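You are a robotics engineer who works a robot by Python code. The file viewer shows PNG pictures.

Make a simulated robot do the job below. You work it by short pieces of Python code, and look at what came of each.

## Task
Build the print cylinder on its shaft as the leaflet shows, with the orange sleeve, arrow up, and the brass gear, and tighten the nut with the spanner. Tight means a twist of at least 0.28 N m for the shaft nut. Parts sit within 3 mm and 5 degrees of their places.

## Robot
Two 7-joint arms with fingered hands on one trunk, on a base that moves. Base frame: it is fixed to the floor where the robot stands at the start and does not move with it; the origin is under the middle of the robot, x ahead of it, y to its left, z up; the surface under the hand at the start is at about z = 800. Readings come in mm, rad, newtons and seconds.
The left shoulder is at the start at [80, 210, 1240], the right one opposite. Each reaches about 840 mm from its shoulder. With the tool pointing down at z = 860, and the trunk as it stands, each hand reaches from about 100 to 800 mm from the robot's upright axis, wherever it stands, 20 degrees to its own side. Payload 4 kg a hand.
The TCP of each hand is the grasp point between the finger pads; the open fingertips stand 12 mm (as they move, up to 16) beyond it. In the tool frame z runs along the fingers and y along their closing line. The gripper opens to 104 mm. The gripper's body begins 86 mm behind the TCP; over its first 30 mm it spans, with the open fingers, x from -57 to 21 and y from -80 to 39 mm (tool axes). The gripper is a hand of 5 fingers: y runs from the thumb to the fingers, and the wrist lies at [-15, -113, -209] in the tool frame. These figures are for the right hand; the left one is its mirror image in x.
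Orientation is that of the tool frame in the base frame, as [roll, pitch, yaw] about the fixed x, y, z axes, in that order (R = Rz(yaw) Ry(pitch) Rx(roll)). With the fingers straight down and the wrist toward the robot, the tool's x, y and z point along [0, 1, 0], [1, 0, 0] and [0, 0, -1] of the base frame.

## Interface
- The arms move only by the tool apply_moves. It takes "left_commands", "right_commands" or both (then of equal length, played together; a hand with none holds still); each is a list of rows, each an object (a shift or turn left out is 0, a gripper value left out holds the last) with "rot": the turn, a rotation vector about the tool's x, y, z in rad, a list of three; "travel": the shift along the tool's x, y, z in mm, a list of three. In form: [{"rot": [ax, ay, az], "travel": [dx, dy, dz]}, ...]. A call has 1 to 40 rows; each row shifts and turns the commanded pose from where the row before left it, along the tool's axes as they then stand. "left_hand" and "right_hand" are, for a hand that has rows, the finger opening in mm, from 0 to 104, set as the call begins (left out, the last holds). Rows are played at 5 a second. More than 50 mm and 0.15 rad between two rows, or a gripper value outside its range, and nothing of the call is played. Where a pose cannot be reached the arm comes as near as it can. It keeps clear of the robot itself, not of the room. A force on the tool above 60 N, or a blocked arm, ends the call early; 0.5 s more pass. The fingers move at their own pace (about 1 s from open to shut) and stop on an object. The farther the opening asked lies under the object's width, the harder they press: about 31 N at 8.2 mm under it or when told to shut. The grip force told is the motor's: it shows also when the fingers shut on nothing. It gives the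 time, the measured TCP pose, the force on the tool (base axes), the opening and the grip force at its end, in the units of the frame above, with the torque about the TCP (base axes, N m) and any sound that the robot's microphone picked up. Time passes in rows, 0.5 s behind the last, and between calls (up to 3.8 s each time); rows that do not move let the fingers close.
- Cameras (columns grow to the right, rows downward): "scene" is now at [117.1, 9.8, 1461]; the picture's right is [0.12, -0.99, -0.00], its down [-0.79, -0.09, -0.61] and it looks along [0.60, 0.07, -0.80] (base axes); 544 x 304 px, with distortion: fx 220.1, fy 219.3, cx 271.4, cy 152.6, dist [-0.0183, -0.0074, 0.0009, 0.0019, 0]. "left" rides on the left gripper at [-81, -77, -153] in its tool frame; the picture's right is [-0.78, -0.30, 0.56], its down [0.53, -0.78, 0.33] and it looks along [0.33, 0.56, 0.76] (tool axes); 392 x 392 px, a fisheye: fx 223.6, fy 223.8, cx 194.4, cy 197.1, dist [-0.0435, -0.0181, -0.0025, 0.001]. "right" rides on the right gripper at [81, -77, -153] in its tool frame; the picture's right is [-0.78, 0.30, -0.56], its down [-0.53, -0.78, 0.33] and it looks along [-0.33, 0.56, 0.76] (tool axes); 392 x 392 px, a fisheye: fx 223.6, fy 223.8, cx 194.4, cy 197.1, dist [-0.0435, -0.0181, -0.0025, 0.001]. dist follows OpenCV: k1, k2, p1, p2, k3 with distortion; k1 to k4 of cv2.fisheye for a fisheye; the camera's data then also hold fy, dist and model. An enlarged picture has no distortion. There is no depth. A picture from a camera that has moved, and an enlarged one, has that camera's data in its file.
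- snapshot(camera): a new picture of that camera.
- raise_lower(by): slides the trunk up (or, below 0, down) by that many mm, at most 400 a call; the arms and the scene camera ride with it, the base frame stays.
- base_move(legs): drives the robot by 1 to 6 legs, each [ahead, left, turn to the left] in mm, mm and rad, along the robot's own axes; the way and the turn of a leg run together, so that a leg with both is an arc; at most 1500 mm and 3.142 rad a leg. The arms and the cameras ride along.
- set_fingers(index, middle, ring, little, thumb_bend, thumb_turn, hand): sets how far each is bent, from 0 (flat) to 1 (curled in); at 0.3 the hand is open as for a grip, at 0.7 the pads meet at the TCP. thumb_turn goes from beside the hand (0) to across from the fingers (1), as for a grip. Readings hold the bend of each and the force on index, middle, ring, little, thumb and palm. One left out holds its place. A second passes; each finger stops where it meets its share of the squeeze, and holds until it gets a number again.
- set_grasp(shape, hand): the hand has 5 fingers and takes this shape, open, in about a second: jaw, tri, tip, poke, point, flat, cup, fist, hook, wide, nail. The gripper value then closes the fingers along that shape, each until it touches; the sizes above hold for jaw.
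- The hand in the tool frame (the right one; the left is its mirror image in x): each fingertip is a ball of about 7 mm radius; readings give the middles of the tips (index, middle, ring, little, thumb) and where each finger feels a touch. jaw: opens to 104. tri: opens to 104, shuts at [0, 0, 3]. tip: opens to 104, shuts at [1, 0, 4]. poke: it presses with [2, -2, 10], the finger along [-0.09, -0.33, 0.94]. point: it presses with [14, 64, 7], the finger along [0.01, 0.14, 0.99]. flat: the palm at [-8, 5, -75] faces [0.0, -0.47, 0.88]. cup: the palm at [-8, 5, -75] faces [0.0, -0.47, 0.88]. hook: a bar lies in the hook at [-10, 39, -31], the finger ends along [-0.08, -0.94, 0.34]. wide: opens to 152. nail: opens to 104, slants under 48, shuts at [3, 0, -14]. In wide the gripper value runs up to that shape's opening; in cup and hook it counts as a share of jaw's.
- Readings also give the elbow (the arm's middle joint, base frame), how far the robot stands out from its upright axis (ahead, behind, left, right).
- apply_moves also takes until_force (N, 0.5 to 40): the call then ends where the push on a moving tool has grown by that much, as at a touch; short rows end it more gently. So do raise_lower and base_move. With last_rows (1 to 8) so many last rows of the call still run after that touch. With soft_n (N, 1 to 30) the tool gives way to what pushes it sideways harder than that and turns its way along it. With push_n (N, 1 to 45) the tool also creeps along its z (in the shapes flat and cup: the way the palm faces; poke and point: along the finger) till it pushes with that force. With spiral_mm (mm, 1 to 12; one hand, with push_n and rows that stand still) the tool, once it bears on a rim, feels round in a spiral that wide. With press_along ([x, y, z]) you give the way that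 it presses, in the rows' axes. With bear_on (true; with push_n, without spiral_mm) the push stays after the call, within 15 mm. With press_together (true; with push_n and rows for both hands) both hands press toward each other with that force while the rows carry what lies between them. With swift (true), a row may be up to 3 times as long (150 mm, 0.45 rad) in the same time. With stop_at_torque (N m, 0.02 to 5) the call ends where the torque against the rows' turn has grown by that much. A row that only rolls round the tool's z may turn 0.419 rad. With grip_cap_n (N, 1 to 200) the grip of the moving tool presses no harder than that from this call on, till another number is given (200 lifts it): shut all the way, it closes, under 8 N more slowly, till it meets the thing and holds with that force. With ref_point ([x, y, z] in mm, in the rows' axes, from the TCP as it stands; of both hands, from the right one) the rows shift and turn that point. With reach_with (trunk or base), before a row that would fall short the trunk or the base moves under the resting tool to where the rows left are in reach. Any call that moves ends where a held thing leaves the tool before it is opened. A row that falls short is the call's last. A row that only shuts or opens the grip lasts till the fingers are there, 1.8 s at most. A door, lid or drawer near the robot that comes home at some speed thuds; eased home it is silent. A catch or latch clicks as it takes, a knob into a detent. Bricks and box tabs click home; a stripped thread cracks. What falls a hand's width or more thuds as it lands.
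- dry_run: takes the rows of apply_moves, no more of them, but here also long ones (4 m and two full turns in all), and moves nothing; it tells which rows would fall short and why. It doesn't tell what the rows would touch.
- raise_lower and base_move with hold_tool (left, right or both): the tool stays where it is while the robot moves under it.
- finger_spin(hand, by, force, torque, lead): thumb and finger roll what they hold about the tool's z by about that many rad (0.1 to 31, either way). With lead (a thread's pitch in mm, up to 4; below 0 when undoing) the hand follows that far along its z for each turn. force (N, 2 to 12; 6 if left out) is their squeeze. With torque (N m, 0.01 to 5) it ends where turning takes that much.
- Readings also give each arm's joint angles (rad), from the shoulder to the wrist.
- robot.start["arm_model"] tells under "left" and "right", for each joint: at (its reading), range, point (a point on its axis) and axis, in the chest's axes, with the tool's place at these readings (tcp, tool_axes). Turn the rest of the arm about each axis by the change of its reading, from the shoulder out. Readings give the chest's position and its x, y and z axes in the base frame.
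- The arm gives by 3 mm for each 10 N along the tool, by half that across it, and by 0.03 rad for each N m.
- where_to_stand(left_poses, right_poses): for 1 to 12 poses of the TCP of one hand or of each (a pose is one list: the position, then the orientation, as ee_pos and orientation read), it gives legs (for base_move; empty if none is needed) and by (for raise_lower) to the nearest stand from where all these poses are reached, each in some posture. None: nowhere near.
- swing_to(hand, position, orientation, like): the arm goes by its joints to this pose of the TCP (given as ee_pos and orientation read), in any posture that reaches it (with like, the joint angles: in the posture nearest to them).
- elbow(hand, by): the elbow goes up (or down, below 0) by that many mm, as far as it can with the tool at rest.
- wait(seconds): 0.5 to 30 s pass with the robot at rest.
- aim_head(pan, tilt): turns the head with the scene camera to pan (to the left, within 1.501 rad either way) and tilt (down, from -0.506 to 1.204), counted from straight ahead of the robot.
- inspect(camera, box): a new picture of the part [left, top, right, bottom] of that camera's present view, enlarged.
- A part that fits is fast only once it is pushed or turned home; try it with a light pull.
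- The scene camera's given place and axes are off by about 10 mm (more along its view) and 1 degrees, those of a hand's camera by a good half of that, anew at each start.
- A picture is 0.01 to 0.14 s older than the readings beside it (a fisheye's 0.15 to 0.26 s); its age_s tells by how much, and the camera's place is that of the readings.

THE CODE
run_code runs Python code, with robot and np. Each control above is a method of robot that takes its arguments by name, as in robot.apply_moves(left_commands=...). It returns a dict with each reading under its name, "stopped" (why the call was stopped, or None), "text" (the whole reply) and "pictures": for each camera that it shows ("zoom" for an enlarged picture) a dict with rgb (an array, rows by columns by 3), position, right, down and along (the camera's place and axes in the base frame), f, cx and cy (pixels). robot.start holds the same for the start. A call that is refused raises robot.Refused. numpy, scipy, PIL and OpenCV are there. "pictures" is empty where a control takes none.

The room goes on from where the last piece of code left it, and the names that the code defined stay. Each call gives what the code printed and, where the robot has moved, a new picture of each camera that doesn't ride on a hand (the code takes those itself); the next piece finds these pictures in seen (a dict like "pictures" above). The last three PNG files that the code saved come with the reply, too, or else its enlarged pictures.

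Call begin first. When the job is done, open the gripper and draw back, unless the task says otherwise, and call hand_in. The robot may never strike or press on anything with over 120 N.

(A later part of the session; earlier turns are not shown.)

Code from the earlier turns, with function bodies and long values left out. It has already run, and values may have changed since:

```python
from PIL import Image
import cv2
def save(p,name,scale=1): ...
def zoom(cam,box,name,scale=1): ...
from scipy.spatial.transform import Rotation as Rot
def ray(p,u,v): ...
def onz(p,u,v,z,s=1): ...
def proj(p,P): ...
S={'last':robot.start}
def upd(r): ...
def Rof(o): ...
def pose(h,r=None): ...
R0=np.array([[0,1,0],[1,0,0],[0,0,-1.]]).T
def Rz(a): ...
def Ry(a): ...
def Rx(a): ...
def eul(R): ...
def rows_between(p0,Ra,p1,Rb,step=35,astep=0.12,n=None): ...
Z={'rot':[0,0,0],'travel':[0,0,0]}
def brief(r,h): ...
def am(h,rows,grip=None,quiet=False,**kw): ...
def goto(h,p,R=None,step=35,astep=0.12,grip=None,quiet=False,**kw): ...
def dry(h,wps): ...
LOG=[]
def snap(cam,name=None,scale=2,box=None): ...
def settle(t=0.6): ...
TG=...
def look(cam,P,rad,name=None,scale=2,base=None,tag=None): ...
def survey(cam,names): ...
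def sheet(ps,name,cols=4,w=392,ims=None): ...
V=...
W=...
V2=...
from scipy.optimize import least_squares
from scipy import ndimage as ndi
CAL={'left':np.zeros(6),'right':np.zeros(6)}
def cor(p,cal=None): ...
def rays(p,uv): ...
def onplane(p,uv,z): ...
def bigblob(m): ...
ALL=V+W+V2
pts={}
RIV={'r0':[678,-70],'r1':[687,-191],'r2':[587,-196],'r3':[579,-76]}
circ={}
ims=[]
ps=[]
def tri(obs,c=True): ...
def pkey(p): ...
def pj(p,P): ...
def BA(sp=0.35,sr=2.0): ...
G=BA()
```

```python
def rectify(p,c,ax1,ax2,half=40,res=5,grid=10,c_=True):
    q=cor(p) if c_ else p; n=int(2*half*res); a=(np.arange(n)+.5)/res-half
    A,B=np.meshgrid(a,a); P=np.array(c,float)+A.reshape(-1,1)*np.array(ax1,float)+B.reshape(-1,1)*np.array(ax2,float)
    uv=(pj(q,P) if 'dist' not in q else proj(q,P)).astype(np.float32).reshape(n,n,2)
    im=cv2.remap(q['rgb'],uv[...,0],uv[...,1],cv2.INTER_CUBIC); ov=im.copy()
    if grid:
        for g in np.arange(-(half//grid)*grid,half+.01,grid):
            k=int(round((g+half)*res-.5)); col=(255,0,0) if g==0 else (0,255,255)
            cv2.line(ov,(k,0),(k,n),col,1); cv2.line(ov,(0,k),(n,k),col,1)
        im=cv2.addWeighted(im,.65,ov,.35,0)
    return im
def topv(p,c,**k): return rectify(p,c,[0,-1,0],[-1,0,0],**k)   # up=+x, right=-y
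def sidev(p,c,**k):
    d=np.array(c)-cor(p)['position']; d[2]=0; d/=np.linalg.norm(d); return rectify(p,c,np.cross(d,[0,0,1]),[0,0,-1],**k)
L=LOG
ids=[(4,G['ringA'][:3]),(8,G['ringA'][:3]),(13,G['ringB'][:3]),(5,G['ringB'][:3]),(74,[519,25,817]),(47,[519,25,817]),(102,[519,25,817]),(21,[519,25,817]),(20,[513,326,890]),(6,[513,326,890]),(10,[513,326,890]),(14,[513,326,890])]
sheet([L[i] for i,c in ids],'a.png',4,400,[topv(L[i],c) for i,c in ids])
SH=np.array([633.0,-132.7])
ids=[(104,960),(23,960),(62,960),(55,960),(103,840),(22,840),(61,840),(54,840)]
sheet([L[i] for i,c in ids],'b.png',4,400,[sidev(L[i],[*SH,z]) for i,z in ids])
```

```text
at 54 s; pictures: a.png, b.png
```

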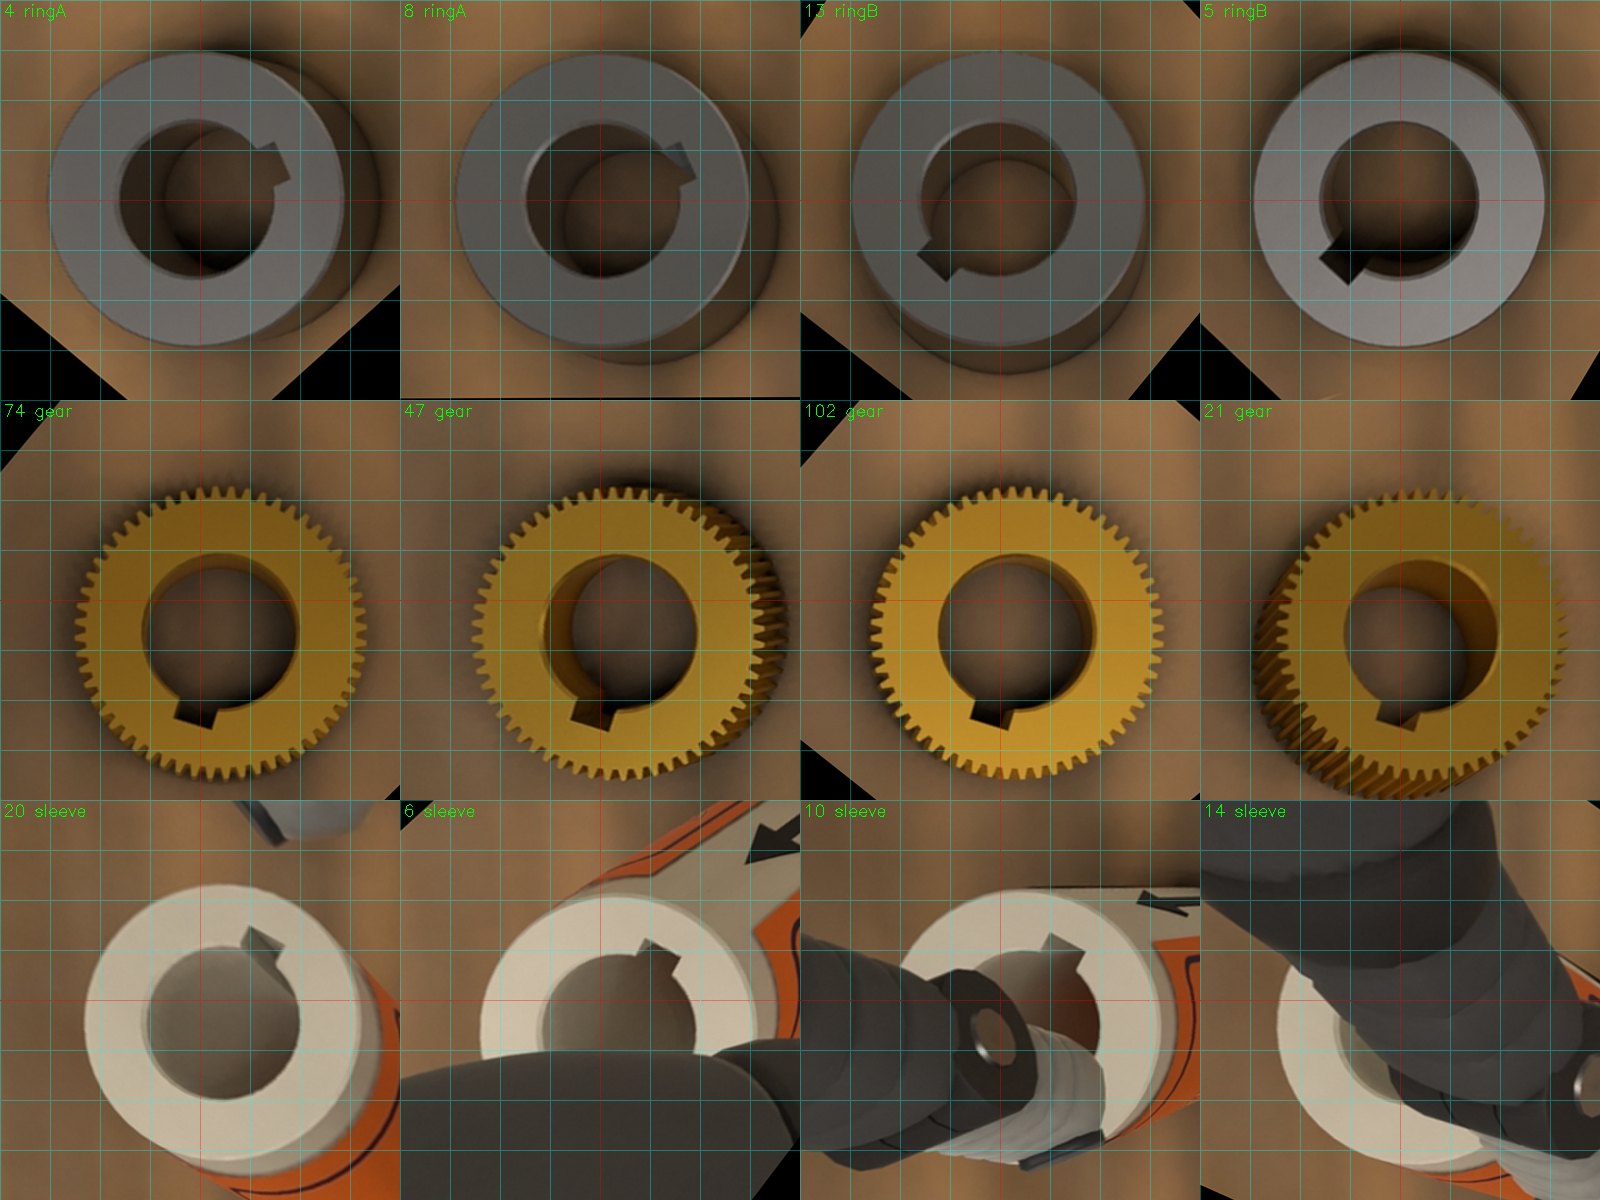

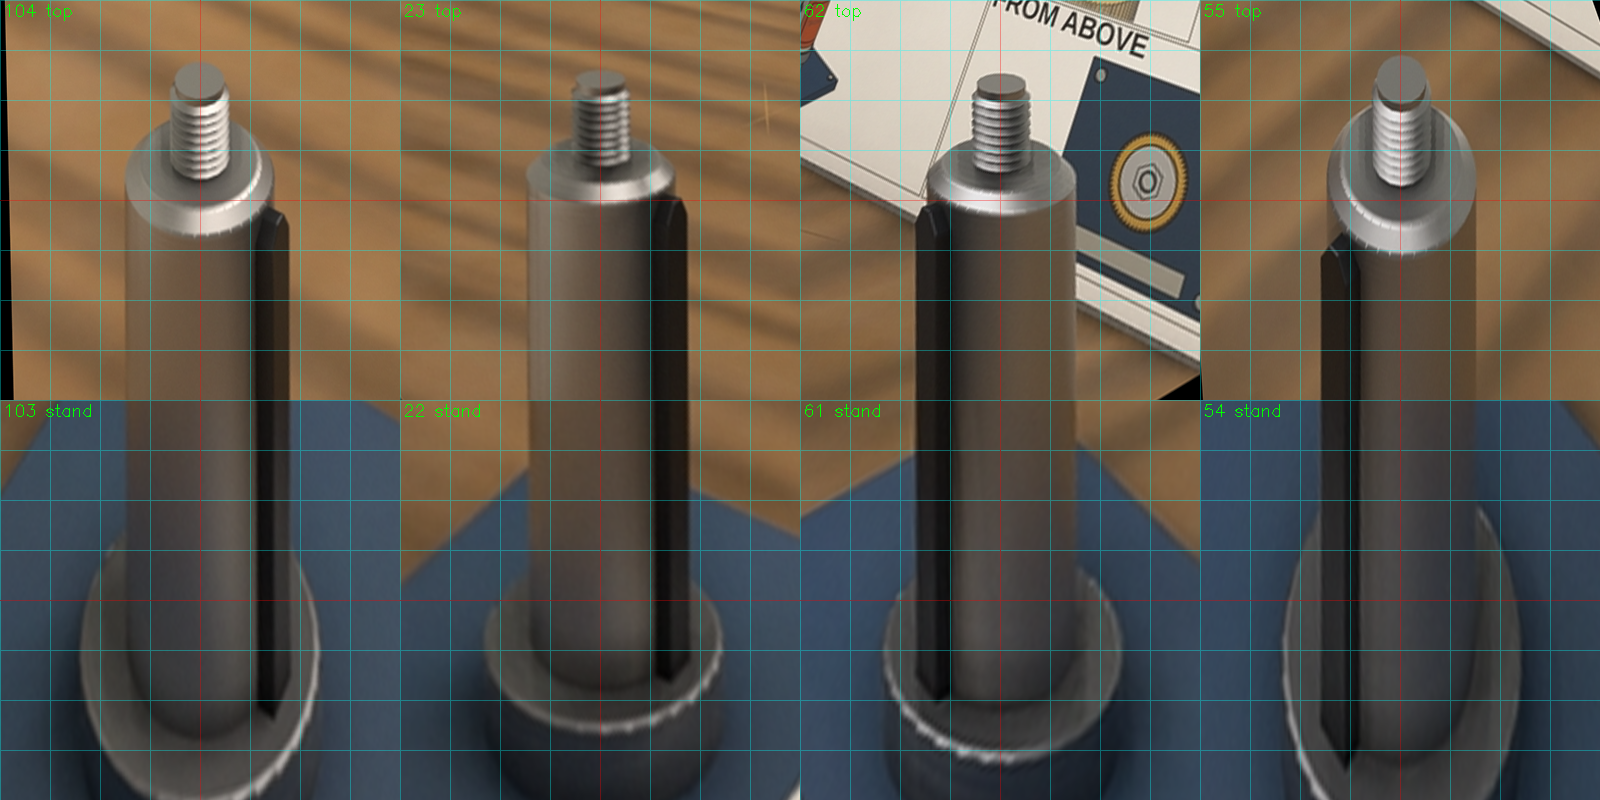

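```python
KEY=184.4
PART={'ringA':(np.array([643.8,357.4]),-65.9),'ringB':(np.array([588.6,199.2]),136.1),'gear':(np.array([512.4,20.9]),162.7),'sleeve':(np.array([508.5,321.5]),-27.5)}
TH=35
Rp=Rz(-45)@R0@Ry(-TH); Rq=Rz(3.3)@R0@Ry(-TH)
B=PART['ringB'][0]
dry('left',[([*B,960],Rp),([*B,900],Rp),([*B,813],Rp),([*B,1010],Rp),([*SH,1010],Rq),([*SH,920],Rq),([*SH,840],Rq)])
r=upd(robot.set_grasp(shape='tip',hand='left'))
r=goto('left',[*B,960],Rp,grip=78); print(r['left_joint angles'],r['left_elbow'],r['left_fingertips'])
settle()
p=snap('left','a.png')
p=look('scene',[*B,980],170,'b.png',2)
```

```text
left hand would fall short: row 3 (row 3: joint 4 at its end (1 is at the shoulder); short by 10.0 mm and 0.0 rad; another posture of the arm reaches the last pose; with reach_with the robot looks for a place from which the rows are in reach)
left fingertips at the last pose, as now bent (base frame): [[692.0, -136.0, 841.0], [692.0, -122.0, 830.0], [692.0, -106.0, 824.0], [687.0, -83.0, 831.0], [574.0, -137.0, 838.0]]
left t 56.9 pos [587.5 199.2 959.9] ori [-180.    35.    45.4] F [-0.4, 0.8, 0.2] T [-0.01, -0.01, -0.01] gap 78.2 grip 0.0 stopped: None
    left joints allow a turn about the tool's z of: [0.349, -2.443]
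[0.632, 1.255, -1.286, 0.663, 2.018, -1.407, -0.679] [298.5, 392.8, 1140.3] [[0.3, 44.6, 4.1], [8.9, -3.5, -46.4], [25.4, -7.3, -54.8], [35.9, -8.2, -61.8], [-0.5, -46.7, 2.8]]
at 57 s; pictures: scene, a.png, b.png
```

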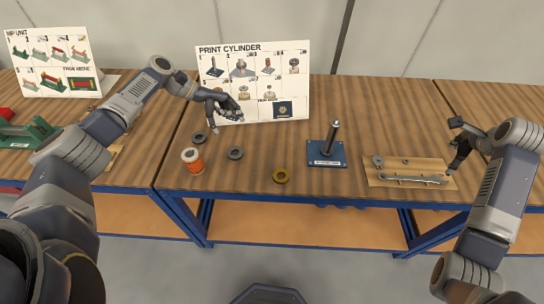

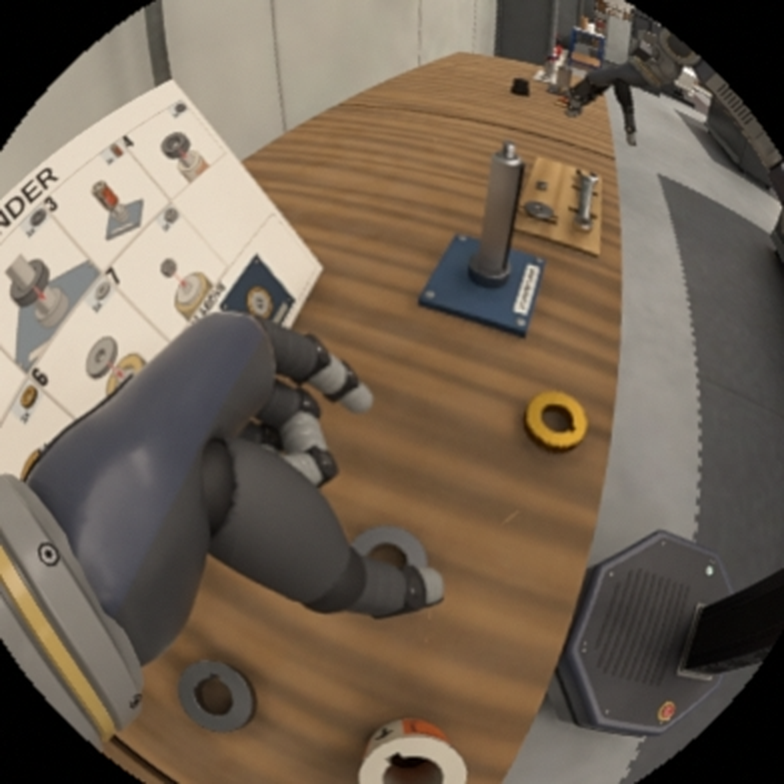

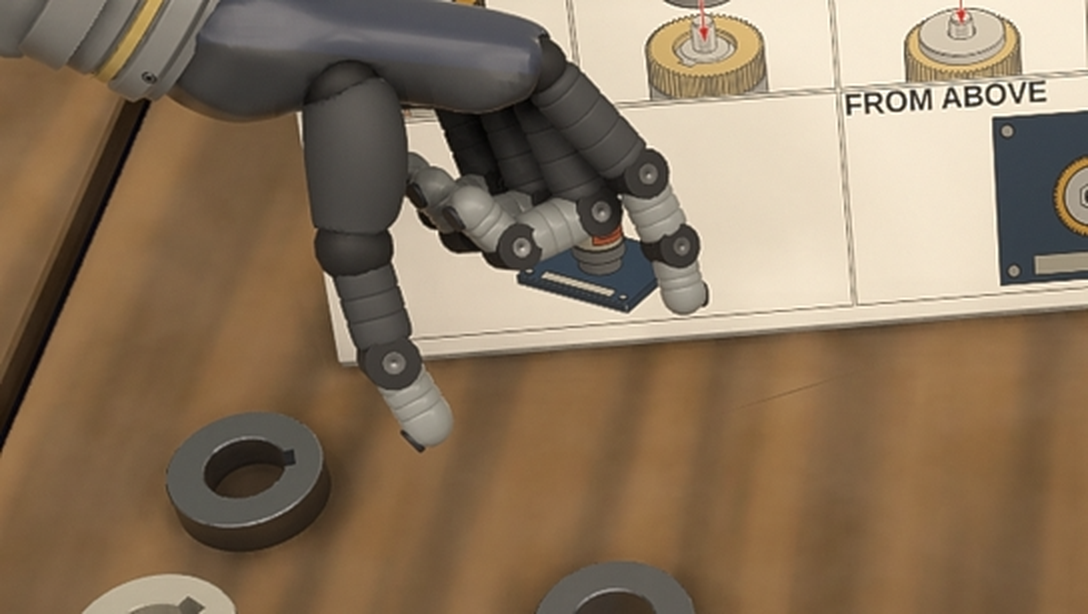

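```python
r=goto('right',[520,-430,1020],R0)
r=upd(robot.raise_lower(by=-100,hold_tool='both')); brief(r,'left'); brief(r,'right')
print(r['left_joint angles'],r['left_elbow'],r['right_joint angles'],r['right_elbow'],r['chest position'])
dry('left',[([*B,900],Rp),([*B,813],Rp),([*B,1010],Rp),([*SH,1010],Rq),([*SH,920],Rq),([*SH,840],Rq)])
```

```text
right t 58.7 pos [ 521.8 -430.8 1018.8] ori [179.7   0.5  90. ] F [-0.3, 0.2, -0.4] T [0.01, 0.03, -0.02] gap 98.7 grip 0.0 stopped: None
    right joints allow a turn about the tool's z of: [2.793, -1.745]
left t 60.7 pos [587.9 198.3 960.1] ori [-180.    34.9   45.3] F [0.7, 0.0, 1.4] T [-0.03, -0.01, 0.0] gap 78.2 grip 0.1 stopped: None
right t 60.7 pos [ 521.8 -430.9 1019.9] ori [179.8   0.3  90. ] F [0.7, 0.0, 0.2] T [0.02, 0.0, -0.03] gap 98.7 grip 0.1 stopped: None
[0.667, 1.419, -1.267, 0.761, 2.086, -1.485, -0.513] [298.2, 409.1, 1088.0] [0.806, 1.054, -0.258, 1.508, 0.607, -1.883, -0.223] [250.3, -395.5, 974.7] [3.5, 0.9, 1141.8]
every row is in reach
left fingertips at the last pose, as now bent (base frame): [[677.0, -131.0, 837.0], [626.0, -97.0, 874.0], [622.0, -80.0, 871.0], [620.0, -67.0, 871.0], [585.0, -136.0, 838.0]]
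at 61 s; pictures: scene
```

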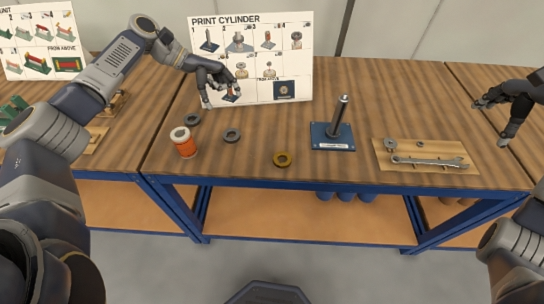

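```python
def err(h,p,R):
    p0,Ra=pose(h); return np.array(p)-p0, np.degrees(Rot.from_matrix(R@Ra.T).as_rotvec())
def fine(h,p,R,tol=0.5,n=3,step=35,**kw):
    r=goto(h,p,R,step=step,quiet=True,**kw)
    if r['stopped']: brief(r,h); return r
    for i in range(n):
        r=settle(0.5); e,a=err(h,p,R)
        if np.linalg.norm(e)<tol and np.linalg.norm(a)<0.4: break
        r=goto(h,p,R,quiet=True)
        if r['stopped']: break
    brief(r,h); print('   err',*err(h,p,R),'tries',i)
    return r
gp=np.array([0,0,3.5])
r=fine('left',np.r_[B,845]-Rp@gp,Rp); print(r['left_joint angles'],r['left_elbow'])
p=look('left',[*B,817],70,'a.png',2)
Image.fromarray(topv(p,[*B,817],res=8)).save('c.png')
p=look('scene',[*B,860],150,'b.png',2)
```

```text
left t 65.8 pos [590.4 201.6 847.6] ori [-180.    35.    45.1] F [0.2, -0.6, 0.3] T [-0.03, 0.02, -0.01] gap 78.2 grip 0.0 stopped: None
    left joints allow a turn about the tool's z of: [0.349, -2.269]
   err [-0.38 -0.98  0.27] [-0.05  0.02 -0.07] tries 2
[0.609, 1.248, -1.3, 0.611, 2.035, -1.405, -0.723] [298.6, 386.6, 1037.8]
at 66 s; pictures: scene, a.png, c.png, b.png
```

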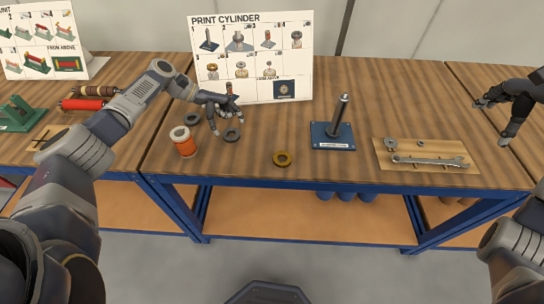

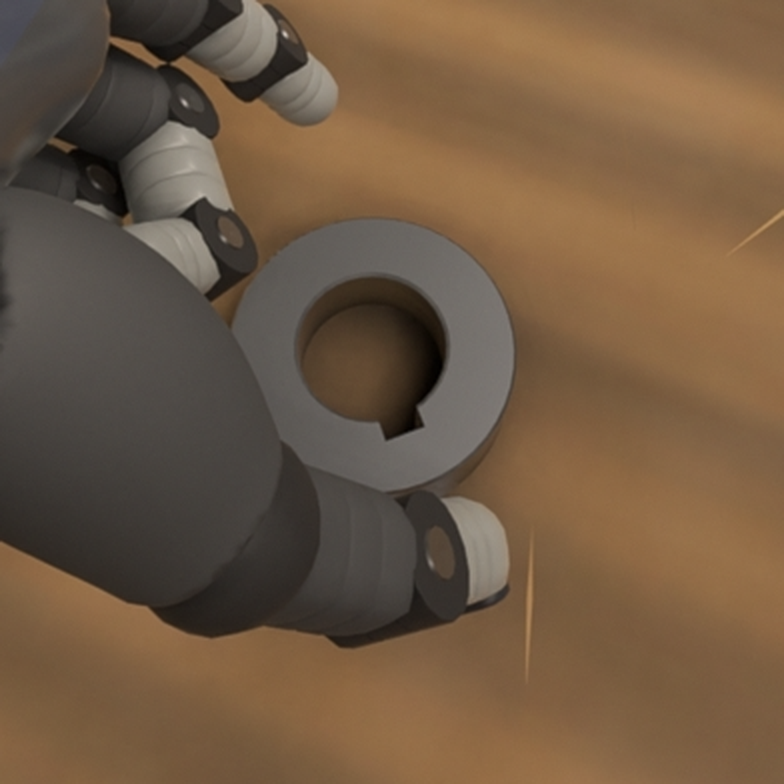

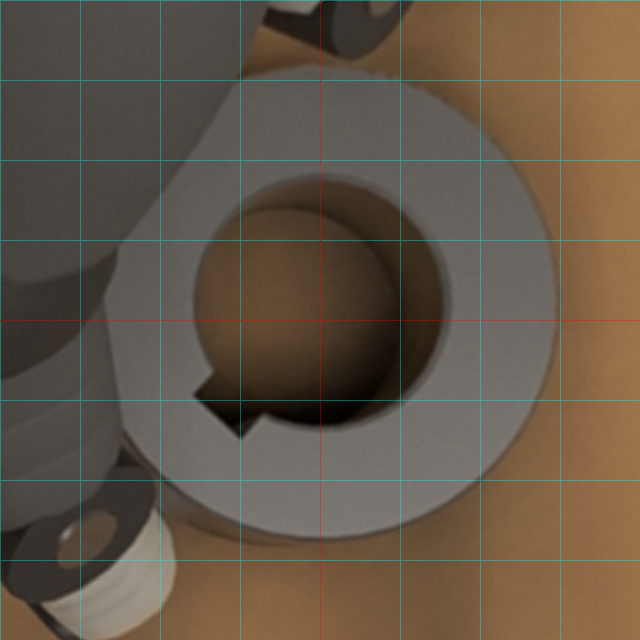

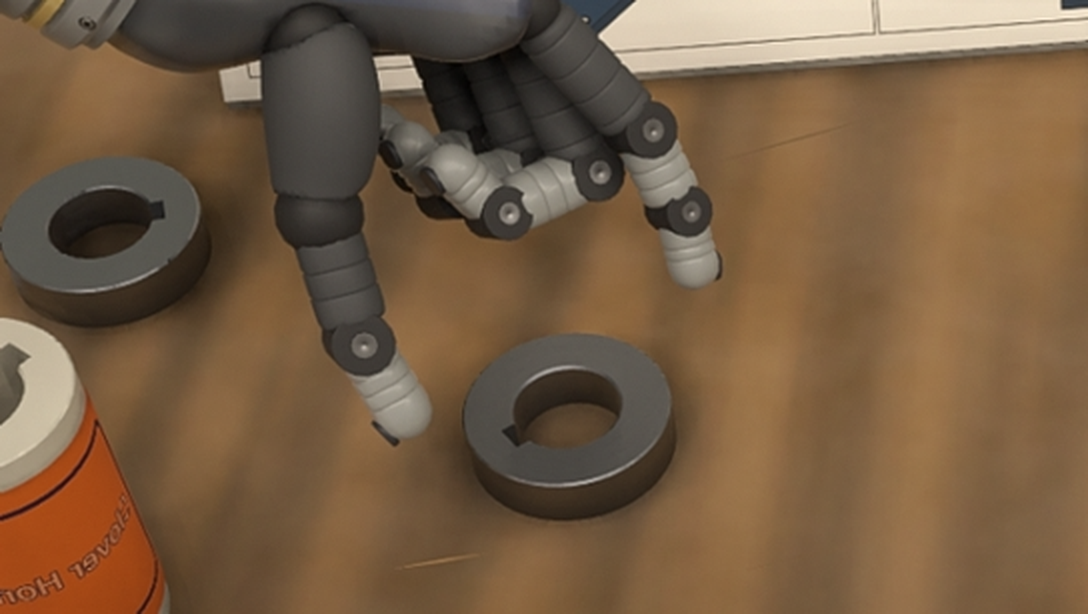

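```python
def drawcirc(im,q,c,r,n=(0,0,1),col=(0,255,0),s=1,N=48):
    n=np.array(n,float); n/=np.linalg.norm(n); a=np.cross(n,[0.3,0.5,0.81]); a/=np.linalg.norm(a); b=np.cross(n,a)
    t=np.linspace(0,2*np.pi,N,endpoint=False); uv=pj(q,np.array(c)+r*(np.cos(t)[:,None]*a+np.sin(t)[:,None]*b))
    for x in uv: cv2.circle(im,(int((x[0]+.5)*s),int((x[1]+.5)*s)),1,col,-1)
def big(p,s=2): return cv2.resize(p['rgb'],None,fx=s,fy=s,interpolation=cv2.INTER_CUBIC)
def drawtips(im,p,tips,s=2,r=7):
    q=cor(p)
    for t in tips:
        P=p['tcp']+p['R']@np.array(t); drawcirc(im,q,P,r,P-q['position'],(255,0,0),s,20)
def edgefit(p,c,radii,n=(0,0,1),free='xyz',w=5,iters=3,mask=None,sign=None,show=None,quiet=False,fixr=True):
    """fit concentric circles (list of (r,dz)) to colour edges; returns centre, normal, radii"""
    q=cor(p); im=cv2.GaussianBlur(q['rgb'].astype(np.float32),(0,0),0.8)
    c=np.array(c,float); n=np.array(n,float); rad=np.array([r for r,dz in radii],float); dzs=[dz for r,dz in radii]
    def basis(n):
        a=np.cross([0,1,0],n); a/=np.linalg.norm(a); return a,np.cross(n,a)
    for it in range(iters):
        E=[]; a,b=basis(n); t=np.linspace(0,2*np.pi,90,endpoint=False); D=np.cos(t)[:,None]*a+np.sin(t)[:,None]*b
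        ww=w if it==0 else max(1.0,w/(2*it+0.5))
        for k,r in enumerate(rad):
            o=np.linspace(-ww,ww,int(ww*10)+1)
            P=c+dzs[k]*n+D[:,None,:]*(r+o)[None,:,None]; uv=pj(q,P.reshape(-1,3)).reshape(len(t),len(o),2).astype(np.float32)
            v=cv2.remap(im,uv[...,0],uv[...,1],cv2.INTER_LINEAR); g=np.linalg.norm(np.gradient(v,axis=1),axis=2)
            j=g.argmax(1)
            for i in range(len(t)):
                if 0<j[i]<len(o)-1 and g[i,j[i]]>0.8 and (mask is None or mask(k,np.degrees(t[i]))): E.append((k,*uv[i,j[i]]))
        E=np.array(E); kk=E[:,0].astype(int); d=rays(q,E[:,1:])
        def un(x):
            cc=c+np.array([x[0],x[1],x[2] if 'z' in free else 0]); nn=n+(np.array([x[3],x[4],0])*0.02 if 't' in free else 0); nn=nn/np.linalg.norm(nn)
            return cc,nn,rad+(x[5:] if 'r' in free else 0)
        def f(x):
            cc,nn,rr=un(x); C=cc+np.array(dzs)[kk][:,None]*nn
            P=q['position']+d*(((C-q['position'])@nn)/(d@nn))[:,None]
            return np.r_[np.linalg.norm(P-C,axis=1)-rr[kk],x*1e-3]
        s=least_squares(f,np.zeros(5+len(rad)),loss='cauchy',f_scale=0.25 if it else 0.8); c,n,rad=un(s.x)
    inl=np.abs(s.fun[:len(E)])<0.35
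    if not quiet: print('fit c',c,'n',np.degrees(n[:2]),'r',rad,'inliers',inl.sum(),'/',len(E))
    if show:
        v=big(p)
        for k,r in enumerate(rad): drawcirc(v,q,c+dzs[k]*n,r,n,s=2)
        Image.fromarray(v).save(show)
    return c,n,rad
p=[x for x in LOG if x['cam']=='left'][-1]
for i in (5,9,13,19,101): edgefit(L[i],[*B,817],[(29.1,0),(15.8,0)],free='xyr',w=2)
c,n,rr=edgefit(p,[B[0]+2,B[1],817],[(29.1,0),(15.8,0)],free='xyr',w=2)
c,n,rr=edgefit(p,[B[0]+2,B[1],817],[(29.1,0),(15.8,0)],free='xyz',w=2)
v=big(p); drawcirc(v,cor(p),c,29.1,s=2); drawtips(v,p,S['last']['left_fingertips']); Image.fromarray(v).save('a.png')
print(S['last']['left_fingertips'], p['tcp'], cor(p)['position'])
```

```text
fit c [588.42 199.05 817.  ] n [0. 0.] r [29.17 15.97] inliers 153 / 180
fit c [588.94 198.62 817.  ] n [0. 0.] r [29.08 15.6 ] inliers 156 / 178
fit c [588.74 199.25 817.  ] n [0. 0.] r [29.34 15.45] inliers 157 / 180
fit c [588.16 198.06 817.  ] n [0. 0.] r [29.3  15.38] inliers 149 / 177
fit c [588.69 199.03 817.  ] n [0. 0.] r [29.25 15.45] inliers 157 / 176
fit c [590.83 199.28 817.  ] n [0. 0.] r [29.41 15.66] inliers 128 / 150
fit c [590.62 199.61 818.24] n [0. 0.] r [29.1 15.8] inliers 114 / 150
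[[0.3, 44.6, 4.1], [8.9, -3.5, -46.4], [25.4, -7.3, -54.8], [35.9, -8.2, -61.8], [-0.5, -46.7, 2.8]] [590.4 201.6 847.6] [ 552.53  268.17 1019.32]
at 66 s; pictures: a.png
```

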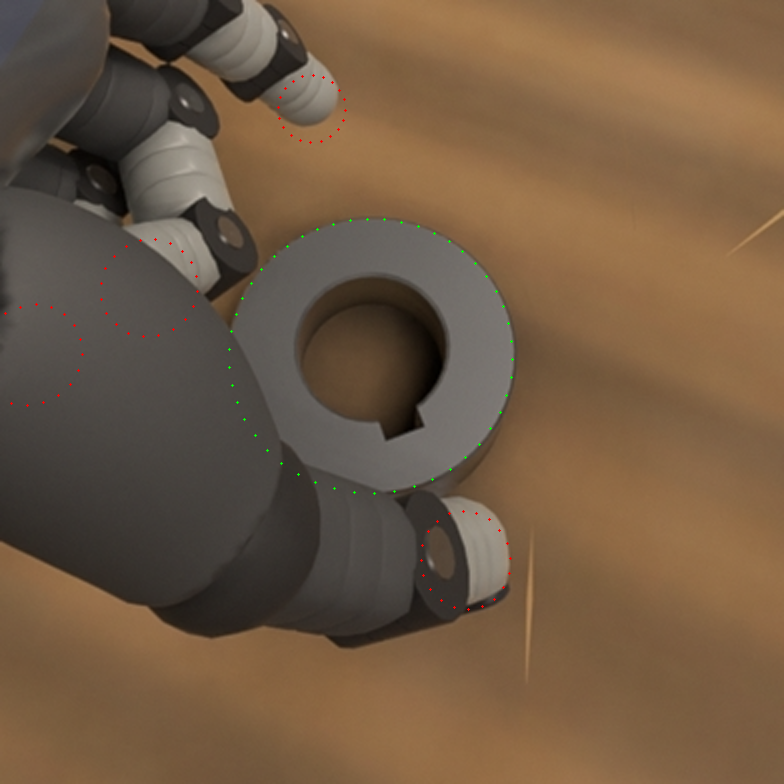

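```python
def wmove(h,d,step=3,**kw):
    p0,Ra=pose(h); return am(h,rows_between(p0,Ra,p0+np.array(d,float),Ra,step),**kw)
def fing(r,h): print('   tips',r[h+'_fingertips'],'ff',r[h+'_finger forces'],'bend',r[h+'_bend'])
B2=np.array([590.4,199.5])
r=fine('left',np.r_[B2,822]-Rp@gp,Rp,step=10,n=2)
r=wmove('left',[0,0,-18],1.5,until_force=2.5); fing(r,'left')
r=settle(); brief(r,'left'); fing(r,'left')
p0,Ra=pose('left'); print([p0+Ra@t for t in np.array(r['left_fingertips'])])
p=look('left',[*B2,817],70,'a.png',2)
p2=look('scene',[*B2,840],100,'b.png',2)
```

```text
left t 68.8 pos [592.  201.1 824.1] ori [180.   34.9  45. ] F [0.8, 0.1, -1.1] T [-0.02, -0.02, 0.03] gap 78.2 grip 0.0 stopped: None
    left joints allow a turn about the tool's z of: [0.175, -2.269]
   err [-0.18 -0.18  0.77] [-0.06  0.1   0.  ] tries 1
left t 71.4 pos [593.4 200.7 812.2] ori [-179.9   34.9   45.1] F [-0.5, -1.0, -0.1] T [0.0, 0.05, 0.05] gap 80.3 grip 0.0 stopped: stopped in row 11 (left hand): the force on the tool changed by as much as was asked; the commanded pose now lies on the row's line, as far along as the tool got
    left joints allow a turn about the tool's z of: [0.175, -2.269] | stopped in row 11 (left hand): the force on the tool changed by as much as was asked; the commanded pose now lies on the row's line, as far along as the tool got
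   tips [[0.2, 45.3, 3.6], [8.9, -3.5, -46.4], [25.4, -7.3, -54.8], [35.9, -8.2, -61.8], [-0.5, -46.7, 2.8]] ff [0.0, 0.1, 0.1, 0.1, 1.0, 0.1] bend [0.39, 0.93, 0.95, 0.96, 0.39, 0.99]
left t 72.0 pos [593.4 200.9 812. ] ori [180.   35.5  44.8] F [-0.4, -0.2, 2.4] T [0.02, 0.01, 0.01] gap 76.2 grip 0.0 stopped: None
   tips [[0.2, 45.3, 3.6], [8.9, -3.5, -46.4], [25.4, -7.3, -54.8], [35.9, -8.2, -61.8], [-0.9, -47.9, 1.9]] ff [0.9, 0.1, 0.0, 0.1, 1.3, 0.0] bend [0.39, 0.93, 0.95, 0.96, 0.42, 0.99]
[array([623.97, 167.41, 808.97]), array([615.16, 227.48, 844.63]), array([625.47, 243.09, 841.89]), array([633.78, 252.62, 841.5 ]), array([558.33, 233.58, 810.95])]
at 72 s; pictures: scene, a.png, b.png
```

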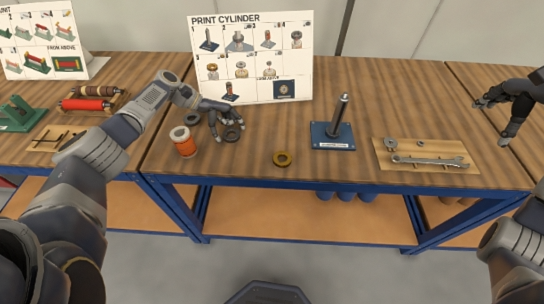

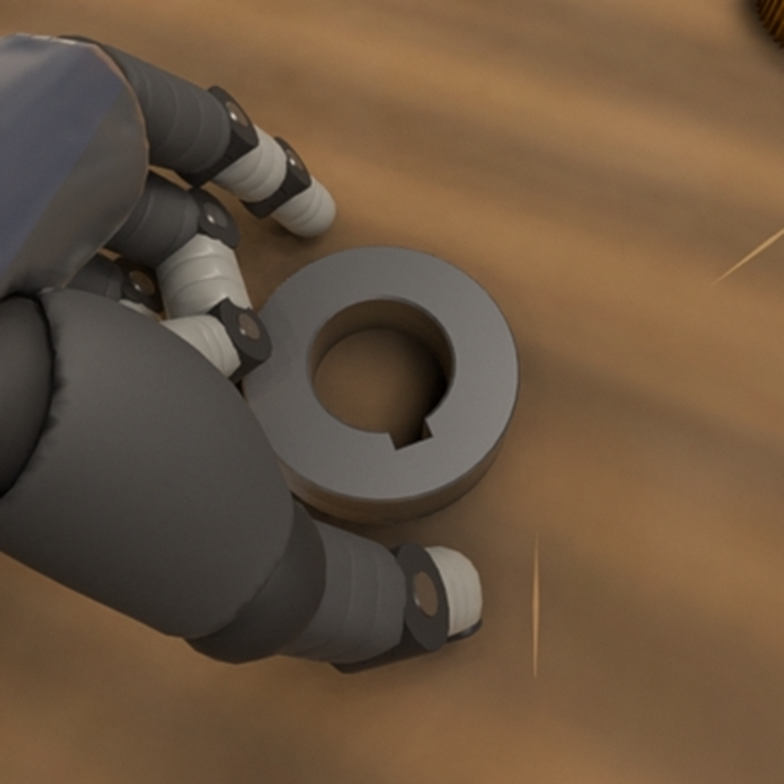

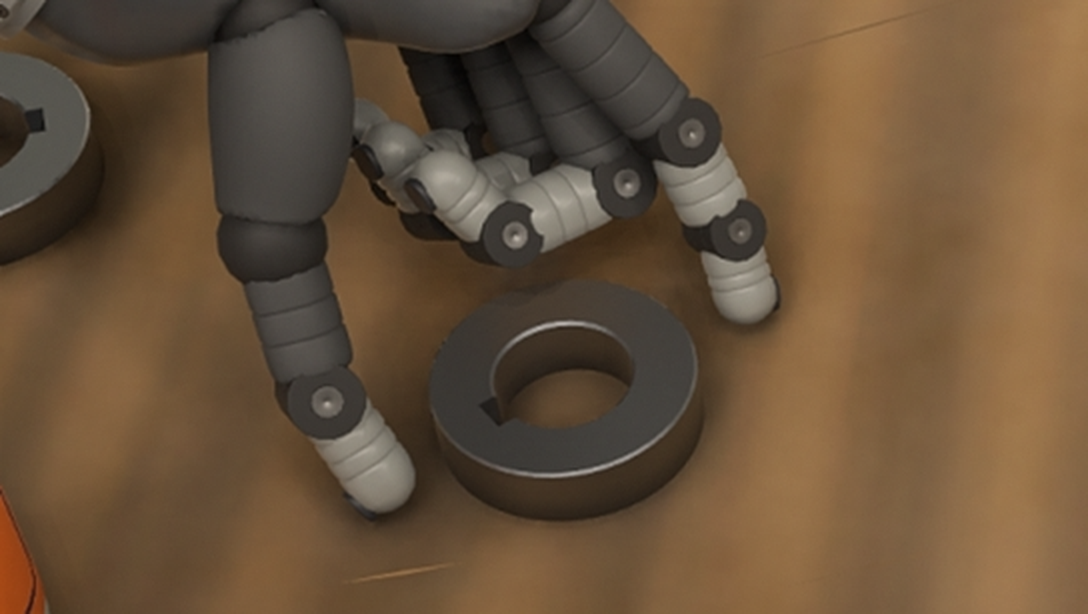

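```python
c,n,rr=edgefit(p,[*B2,817],[(29.2,0),(15.6,0)],free='xyz',w=2.5)
cm=c-[0,0,7]; print('ring mid in tool',p['R'].T@(cm-p['tcp']))
xh=Rz(-45)@np.array([0,1,0]); yh=Rz(-45)@np.array([1,0,0])
mid=p['tcp']+p['R']@np.array([-0.2,0,3.2]); print('offset across',(cm-mid)@xh,'along',(cm-mid)@yh,'z',(cm-mid)[2])
```

```text
fit c [589.6  199.59 815.63] n [0. 0.] r [29.2 15.6] inliers 108 / 173
ring mid in tool [-0.99 -1.75  4.84]
offset across -1.593115240695547 along -1.7519281657846262 z -0.8800767008835919
at 72 s; pictures: none, as the robot has not moved
```

```python
r=wmove('left',[0,0,1.6]); r=wmove('left',-1.5*xh-0.5*yh)
def ringtool(h,cguess,radii,free='xyz',n=(0,0,1),name='a.png',w=2.5,rad=60,**k):
    settle(0.5); p=look(h,cguess,rad); c,n,rr=edgefit(p,cguess,radii,n=n,free=free,w=w,show=name,**k)
    ct=p['R'].T@(c-p['tcp']); nt=p['R'].T@n; print('  in tool: top centre',ct,'normal',np.round(nt,3),'tcp',p['tcp']); return p,c,n,ct,nt
RR=[(29.2,0),(15.6,0)]
p,c,n,ct,nt=ringtool('left',c,RR)
cm=c-[0,0,7]; mid=p['tcp']+p['R']@np.array([-0.2,0,3.2]); print('offset across',(cm-mid)@xh,'along',(cm-mid)@yh,'z',(cm-mid)[2])
r=am('left',[Z]*3,grip=64); fing(r,'left')
r=am('left',[Z]*8,grip=0,grip_cap_n=14); fing(r,'left'); print(r['text'])
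p,c,n,ct,nt=ringtool('left',c,RR)
p2=look('scene',[*B2,830],80,'b.png',2)
```

```text
left t 72.7 pos [592.6 202.2 812.7] ori [-180.    35.3   44.9] F [0.3, -0.3, 0.5] T [-0.01, 0.04, 0.03] gap 79.6 grip 0.1 stopped: None
    left joints allow a turn about the tool's z of: [0.175, -2.269]
left t 73.2 pos [590.1 200.8 812.8] ori [179.9  35.3  44.7] F [0.3, 0.1, 0.7] T [0.02, -0.02, -0.01] gap 80.0 grip 0.0 stopped: None
    left joints allow a turn about the tool's z of: [0.175, -2.269]
fit c [589.22 199.75 816.58] n [0. 0.] r [29.2 15.6] inliers 114 / 162
  in tool: top centre [-3.47  0.35 -2.42] normal [-0.58  0.   -0.82] tcp [590.  201.  812.6]
offset across 0.5775884528488655 along 0.3435927567901352 z -0.5270200501925046
left t 75.3 pos [590.1 201.  812.7] ori [179.9  35.3  44.7] F [0.7, -0.1, -0.8] T [-0.01, -0.01, 0.0] gap 66.6 grip 0.1 stopped: None
    left joints allow a turn about the tool's z of: [0.175, -2.269]
   tips [[-0.4, 39.5, 3.8], [8.9, -3.5, -46.4], [25.4, -7.3, -54.8], [36.8, -8.3, -61.0], [0.2, -40.0, 3.2]] ff [0.1, 0.0, 0.0, 0.0, 0.0, 0.0] bend [0.45, 0.93, 0.95, 0.96, 0.44, 1.0]
left t 77.7 pos [589.9 201.1 812.3] ori [179.9  35.3  44.7] F [-0.4, 0.1, -0.1] T [0.03, -0.02, -0.01] gap 52.1 grip 14.4 stopped: None
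    left joints allow a turn about the tool's z of: [0.175, -2.269]
   tips [[-0.1, 31.3, 4.2], [9.0, -2.2, -59.1], [25.1, -4.8, -64.8], [36.4, -5.9, -69.8], [-0.4, -35.9, 3.4]] ff [13.3, 0.0, 0.0, 0.1, 13.7, 0.0] bend [0.51, 1.0, 1.0, 1.0, 0.49, 1.0]
time_s: 77.7
left_ee_pos: [589.9, 201.1, 812.3]
left_orientation: [3.14, 0.616, 0.78]
left_ft_force: [-0.4, 0.1, -0.1]
left_mean force: [-0.11, 0.02, 0.03]
left_wrist_torque: [0.03, -0.02, -0.01]
left_finger_gap: 52.1
left_finger_force: 14.4
left_shape: tip
left_bend: [0.51, 1.0, 1.0, 1.0, 0.49, 1.0]
left_finger forces: [13.3, 0.0, 0.0, 0.1, 13.7, 0.0]
left_fingertips: [[-0.1, 31.3, 4.2], [9.0, -2.2, -59.1], [25.1, -4.8, -64.8], [36.4, -5.9, -69.8], [-0.4, -35.9, 3.4]]
left_touch: [[0.3, 26.2, 4.8], -, -, -, [-0.5, -30.9, 3.8]]
left_joint angles: [0.552, 1.203, -1.272, 0.492, 2.014, -1.405, -0.817]
left_elbow: [306.7, 372.7, 1024.5]
right_ee_pos: [523.3, -431.6, 1018.4]
right_orientation: [3.137, 0.007, 1.57]
right_ft_force: [0.0, -0.4, 0.9]
right_mean force: [0.07, 0.06, -0.01]
right_wrist_torque: [0.01, 0.02, 0.01]
right_finger_gap: 98.7
right_finger_force: 0.1
right_shape: jaw
right_bend: [0.3, 0.3, 0.3, 0.3, 0.34, 0.97]
right_finger forces: [0.0, 0.1, 0.0, 0.0, 0.0, 0.1]
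right_fingertips: [[6.1, 58.0, 2.4], [-10.5, 59.6, 3.9], [-27.6, 58.9, -1.2], [-42.1, 57.1, -19.1], [-0.1, -60.1, 2.1]]
right_joint angles: [0.805, 1.061, -0.257, 1.506, 0.607, -1.887, -0.223]
right_elbow: [250.7, -394.8, 974.1]
left joints allow a turn about the tool's z of: [0.175, -2.269]
trunk travel left (down, up): [-514.0, 326.0]
robot x, y, heading: [-0.4, -3.5, -0.002]
stands out: [679.0, 270.0, 444.0, 493.0]
chest position: [4.2, -1.4, 1137.9]
chest axes: [[1.0, 0.0, -0.0032], [0.0, 1.0, 0.0002], [0.0032, -0.0002, 1.0]]
head pan, tilt: [0.117, 0.916]
fit c [588.92 200.26 816.82] n [0. 0.] r [29.2 15.6] inliers 93 / 165
  in tool: top centre [-3.77 -0.23 -2.86] normal [-0.58  0.   -0.82] tcp [590.1 201.1 812.3]
at 78 s; pictures: scene, a.png, b.png
```

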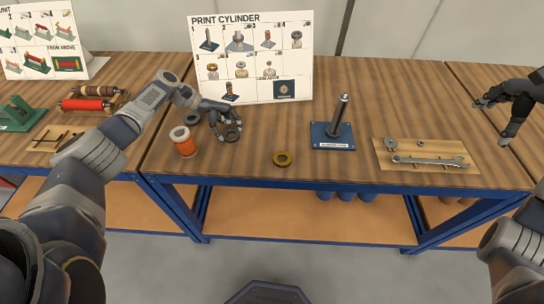

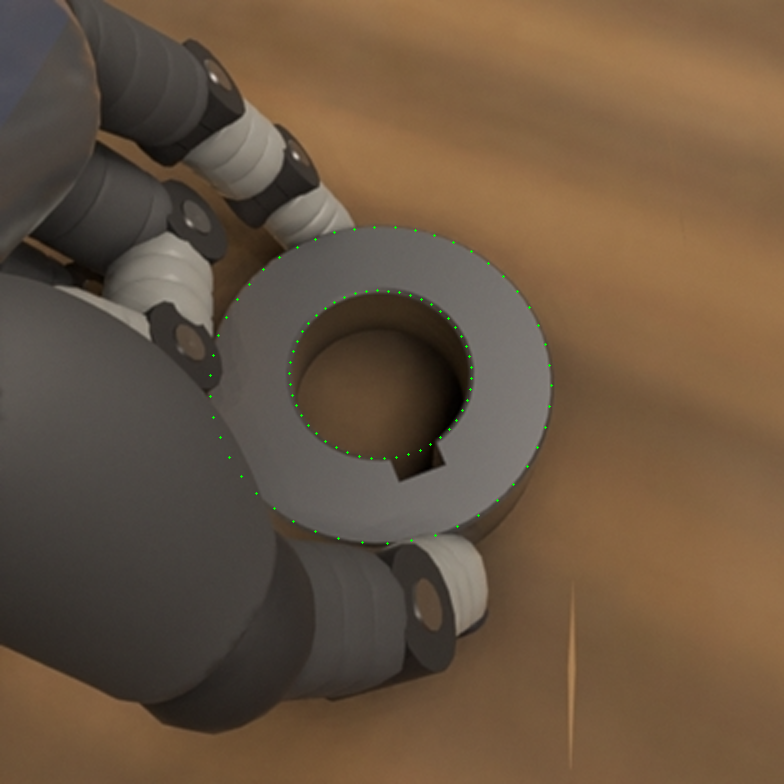

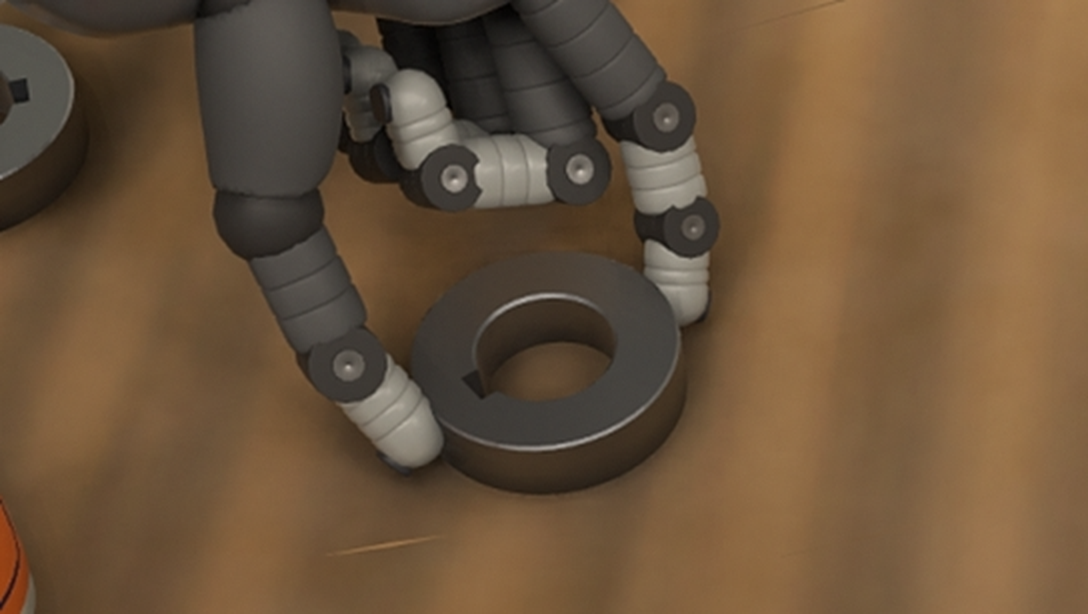

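```python
r=wmove('left',[0,0,15],4); r=settle(1.5); brief(r,'left'); fing(r,'left'); print(r.get('left_mean force'))
p0,Ra=pose('left')
p,c,n,ct,nt=ringtool('left',p0+Ra@ct,RR,free='xyzt')
p,c,n,ct,nt=ringtool('left',c,RR,free='xyz')
p2=look('scene',[*B2,835],80,'b.png',2)
```

```text
left t 79.5 pos [591.1 201.9 828.2] ori [179.9  35.4  44.9] F [-0.5, -0.4, -1.9] T [-0.01, -0.01, 0.01] gap 52.0 grip 14.0 stopped: None
    left joints allow a turn about the tool's z of: [0.175, -2.269]
left t 81.0 pos [591.1 201.7 827.9] ori [-179.9   35.3   44.8] F [-0.7, 0.0, -2.1] T [0.01, 0.0, -0.04] gap 52.0 grip 13.5 stopped: None
   tips [[-0.1, 31.3, 4.2], [9.0, -2.2, -59.1], [24.7, -3.2, -65.2], [36.6, -4.5, -70.4], [-0.4, -35.9, 3.4]] ff [13.3, 0.0, 0.0, 0.1, 13.2, 0.0] bend [0.51, 1.0, 1.0, 1.0, 0.49, 1.0]
[0.09, 0.03, -2.35]
fit c [589.36 198.93 830.45] n [-1.83  1.76] r [29.2 15.6] inliers 90 / 167
  in tool: top centre [-4.07  0.74 -0.25] normal [-0.58 -0.05 -0.81] tcp [591.1 201.7 827.9]
fit c [588.93 199.62 832.51] n [0. 0.] r [29.2 15.6] inliers 93 / 160
  in tool: top centre [-5.17  0.01 -1.99] normal [-0.58 -0.   -0.82] tcp [591.1 201.8 827.9]
at 82 s; pictures: scene, a.png, b.png
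```

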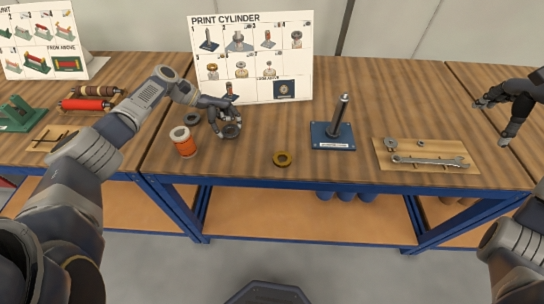

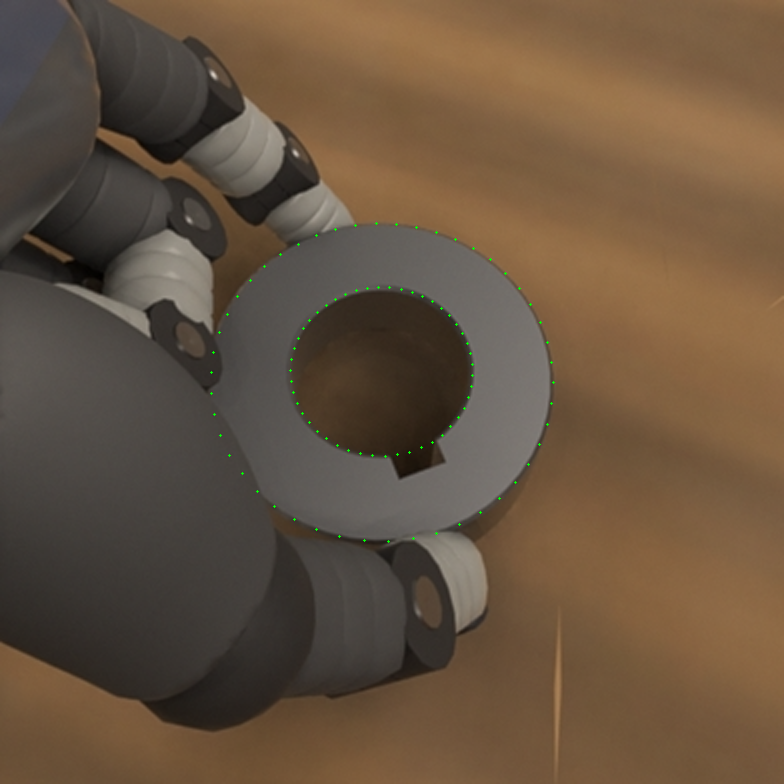

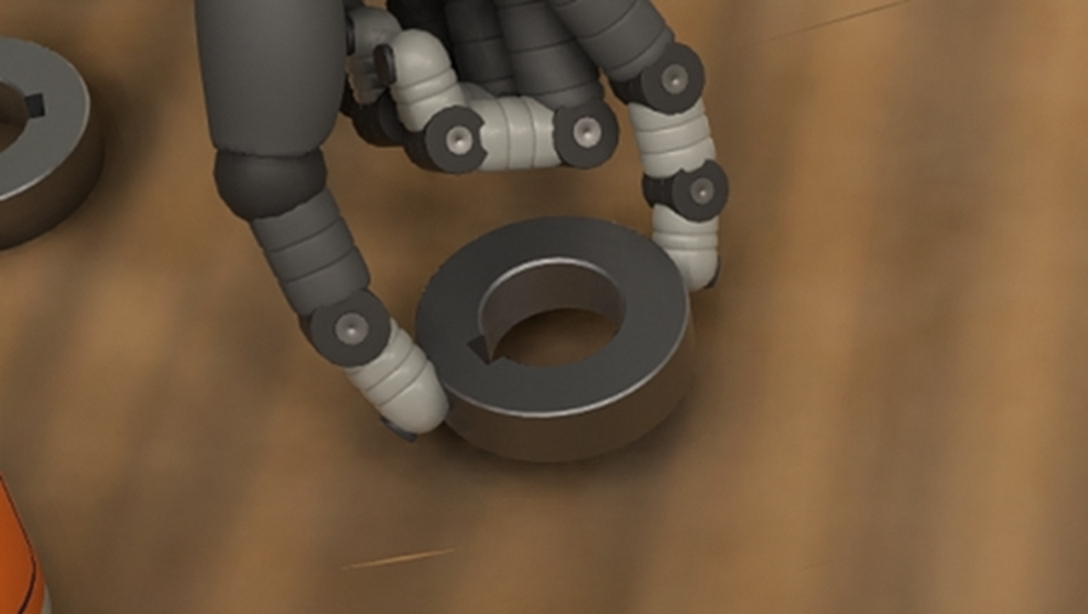

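```python
np.set_printoptions(precision=2)
for x in [x for x in LOG if x['cam']=='left'][-14:]:
    print(x['id'],x['R'].T@(x['position']-x['tcp']),1000*x['R'].T@x['along'],1000*x['R'].T@x['right'],x['f'],x['cx'],x['cy'],x['age_s'])
r=robot.snapshot(camera='left'); print(r.keys()); print(r['text'])
```

```text
105 [ -81.34  -76.78 -153.31] [333.83 557.22 760.4 ] [-776.62 -294.56  556.78] 931.3 -447.3 478.7 0.229
106 [ -82.34  -74.2  -154.44] [334.68 555.16 761.43] [-776.32 -295.63  556.75] 223.6 194.4 197.1 0.244
109 [ -81.85  -74.8  -153.94] [334.01 555.84 761.29] [-777.19 -294.58  556.05] 223.6 194.4 197.1 0.222
110 [ -81.85  -74.8  -153.94] [334.01 555.84 761.29] [-777.19 -294.58  556.05] 507.3 186.4 40.3 0.222
113 [ -80.43  -76.5  -153.2 ] [335.16 554.57 761.61] [-775.87 -296.12  557.09] 223.6 194.4 197.1 0.249
114 [ -80.43  -76.5  -153.2 ] [335.16 554.57 761.61] [-775.87 -296.12  557.09] 421.3 183.6 100.3 0.249
117 [ -80.89  -74.98 -155.06] [334.36 555.41 761.38] [-776.57 -295.26  556.49] 223.6 194.4 197.1 0.228
118 [ -80.89  -74.98 -155.06] [334.36 555.41 761.38] [-776.57 -295.26  556.49] 526.2 186.5 80.4 0.228
119 [ -81.01  -74.98 -154.98] [334.36 555.62 761.26] [-776.4  -295.48  556.61] 223.6 194.4 197.1 0.236
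120 [ -81.01  -74.98 -154.98] [334.36 555.62 761.26] [-776.4  -295.48  556.61] 526.2 186.5 81.7 0.236
123 [ -81.98  -75.   -153.36] [334.67 558.11 759.2 ] [-775.46 -294.63  558.4 ] 223.6 194.4 197.1 0.241
124 [ -81.98  -75.   -153.36] [334.67 558.11 759.2 ] [-775.46 -294.63  558.4 ] 519.7 191.0 78.6 0.241
125 [ -82.04  -74.93 -153.32] [334.67 558.11 759.2 ] [-775.46 -294.63  558.4 ] 223.6 194.4 197.1 0.251
126 [ -82.04  -74.93 -153.32] [334.67 558.11 759.2 ] [-775.46 -294.63  558.4 ] 526.2 186.5 80.4 0.251
dict_keys(['stopped', 'text', 'taken', 'pictures'])
taken
at 82 s; pictures: none, as the robot has not moved
```

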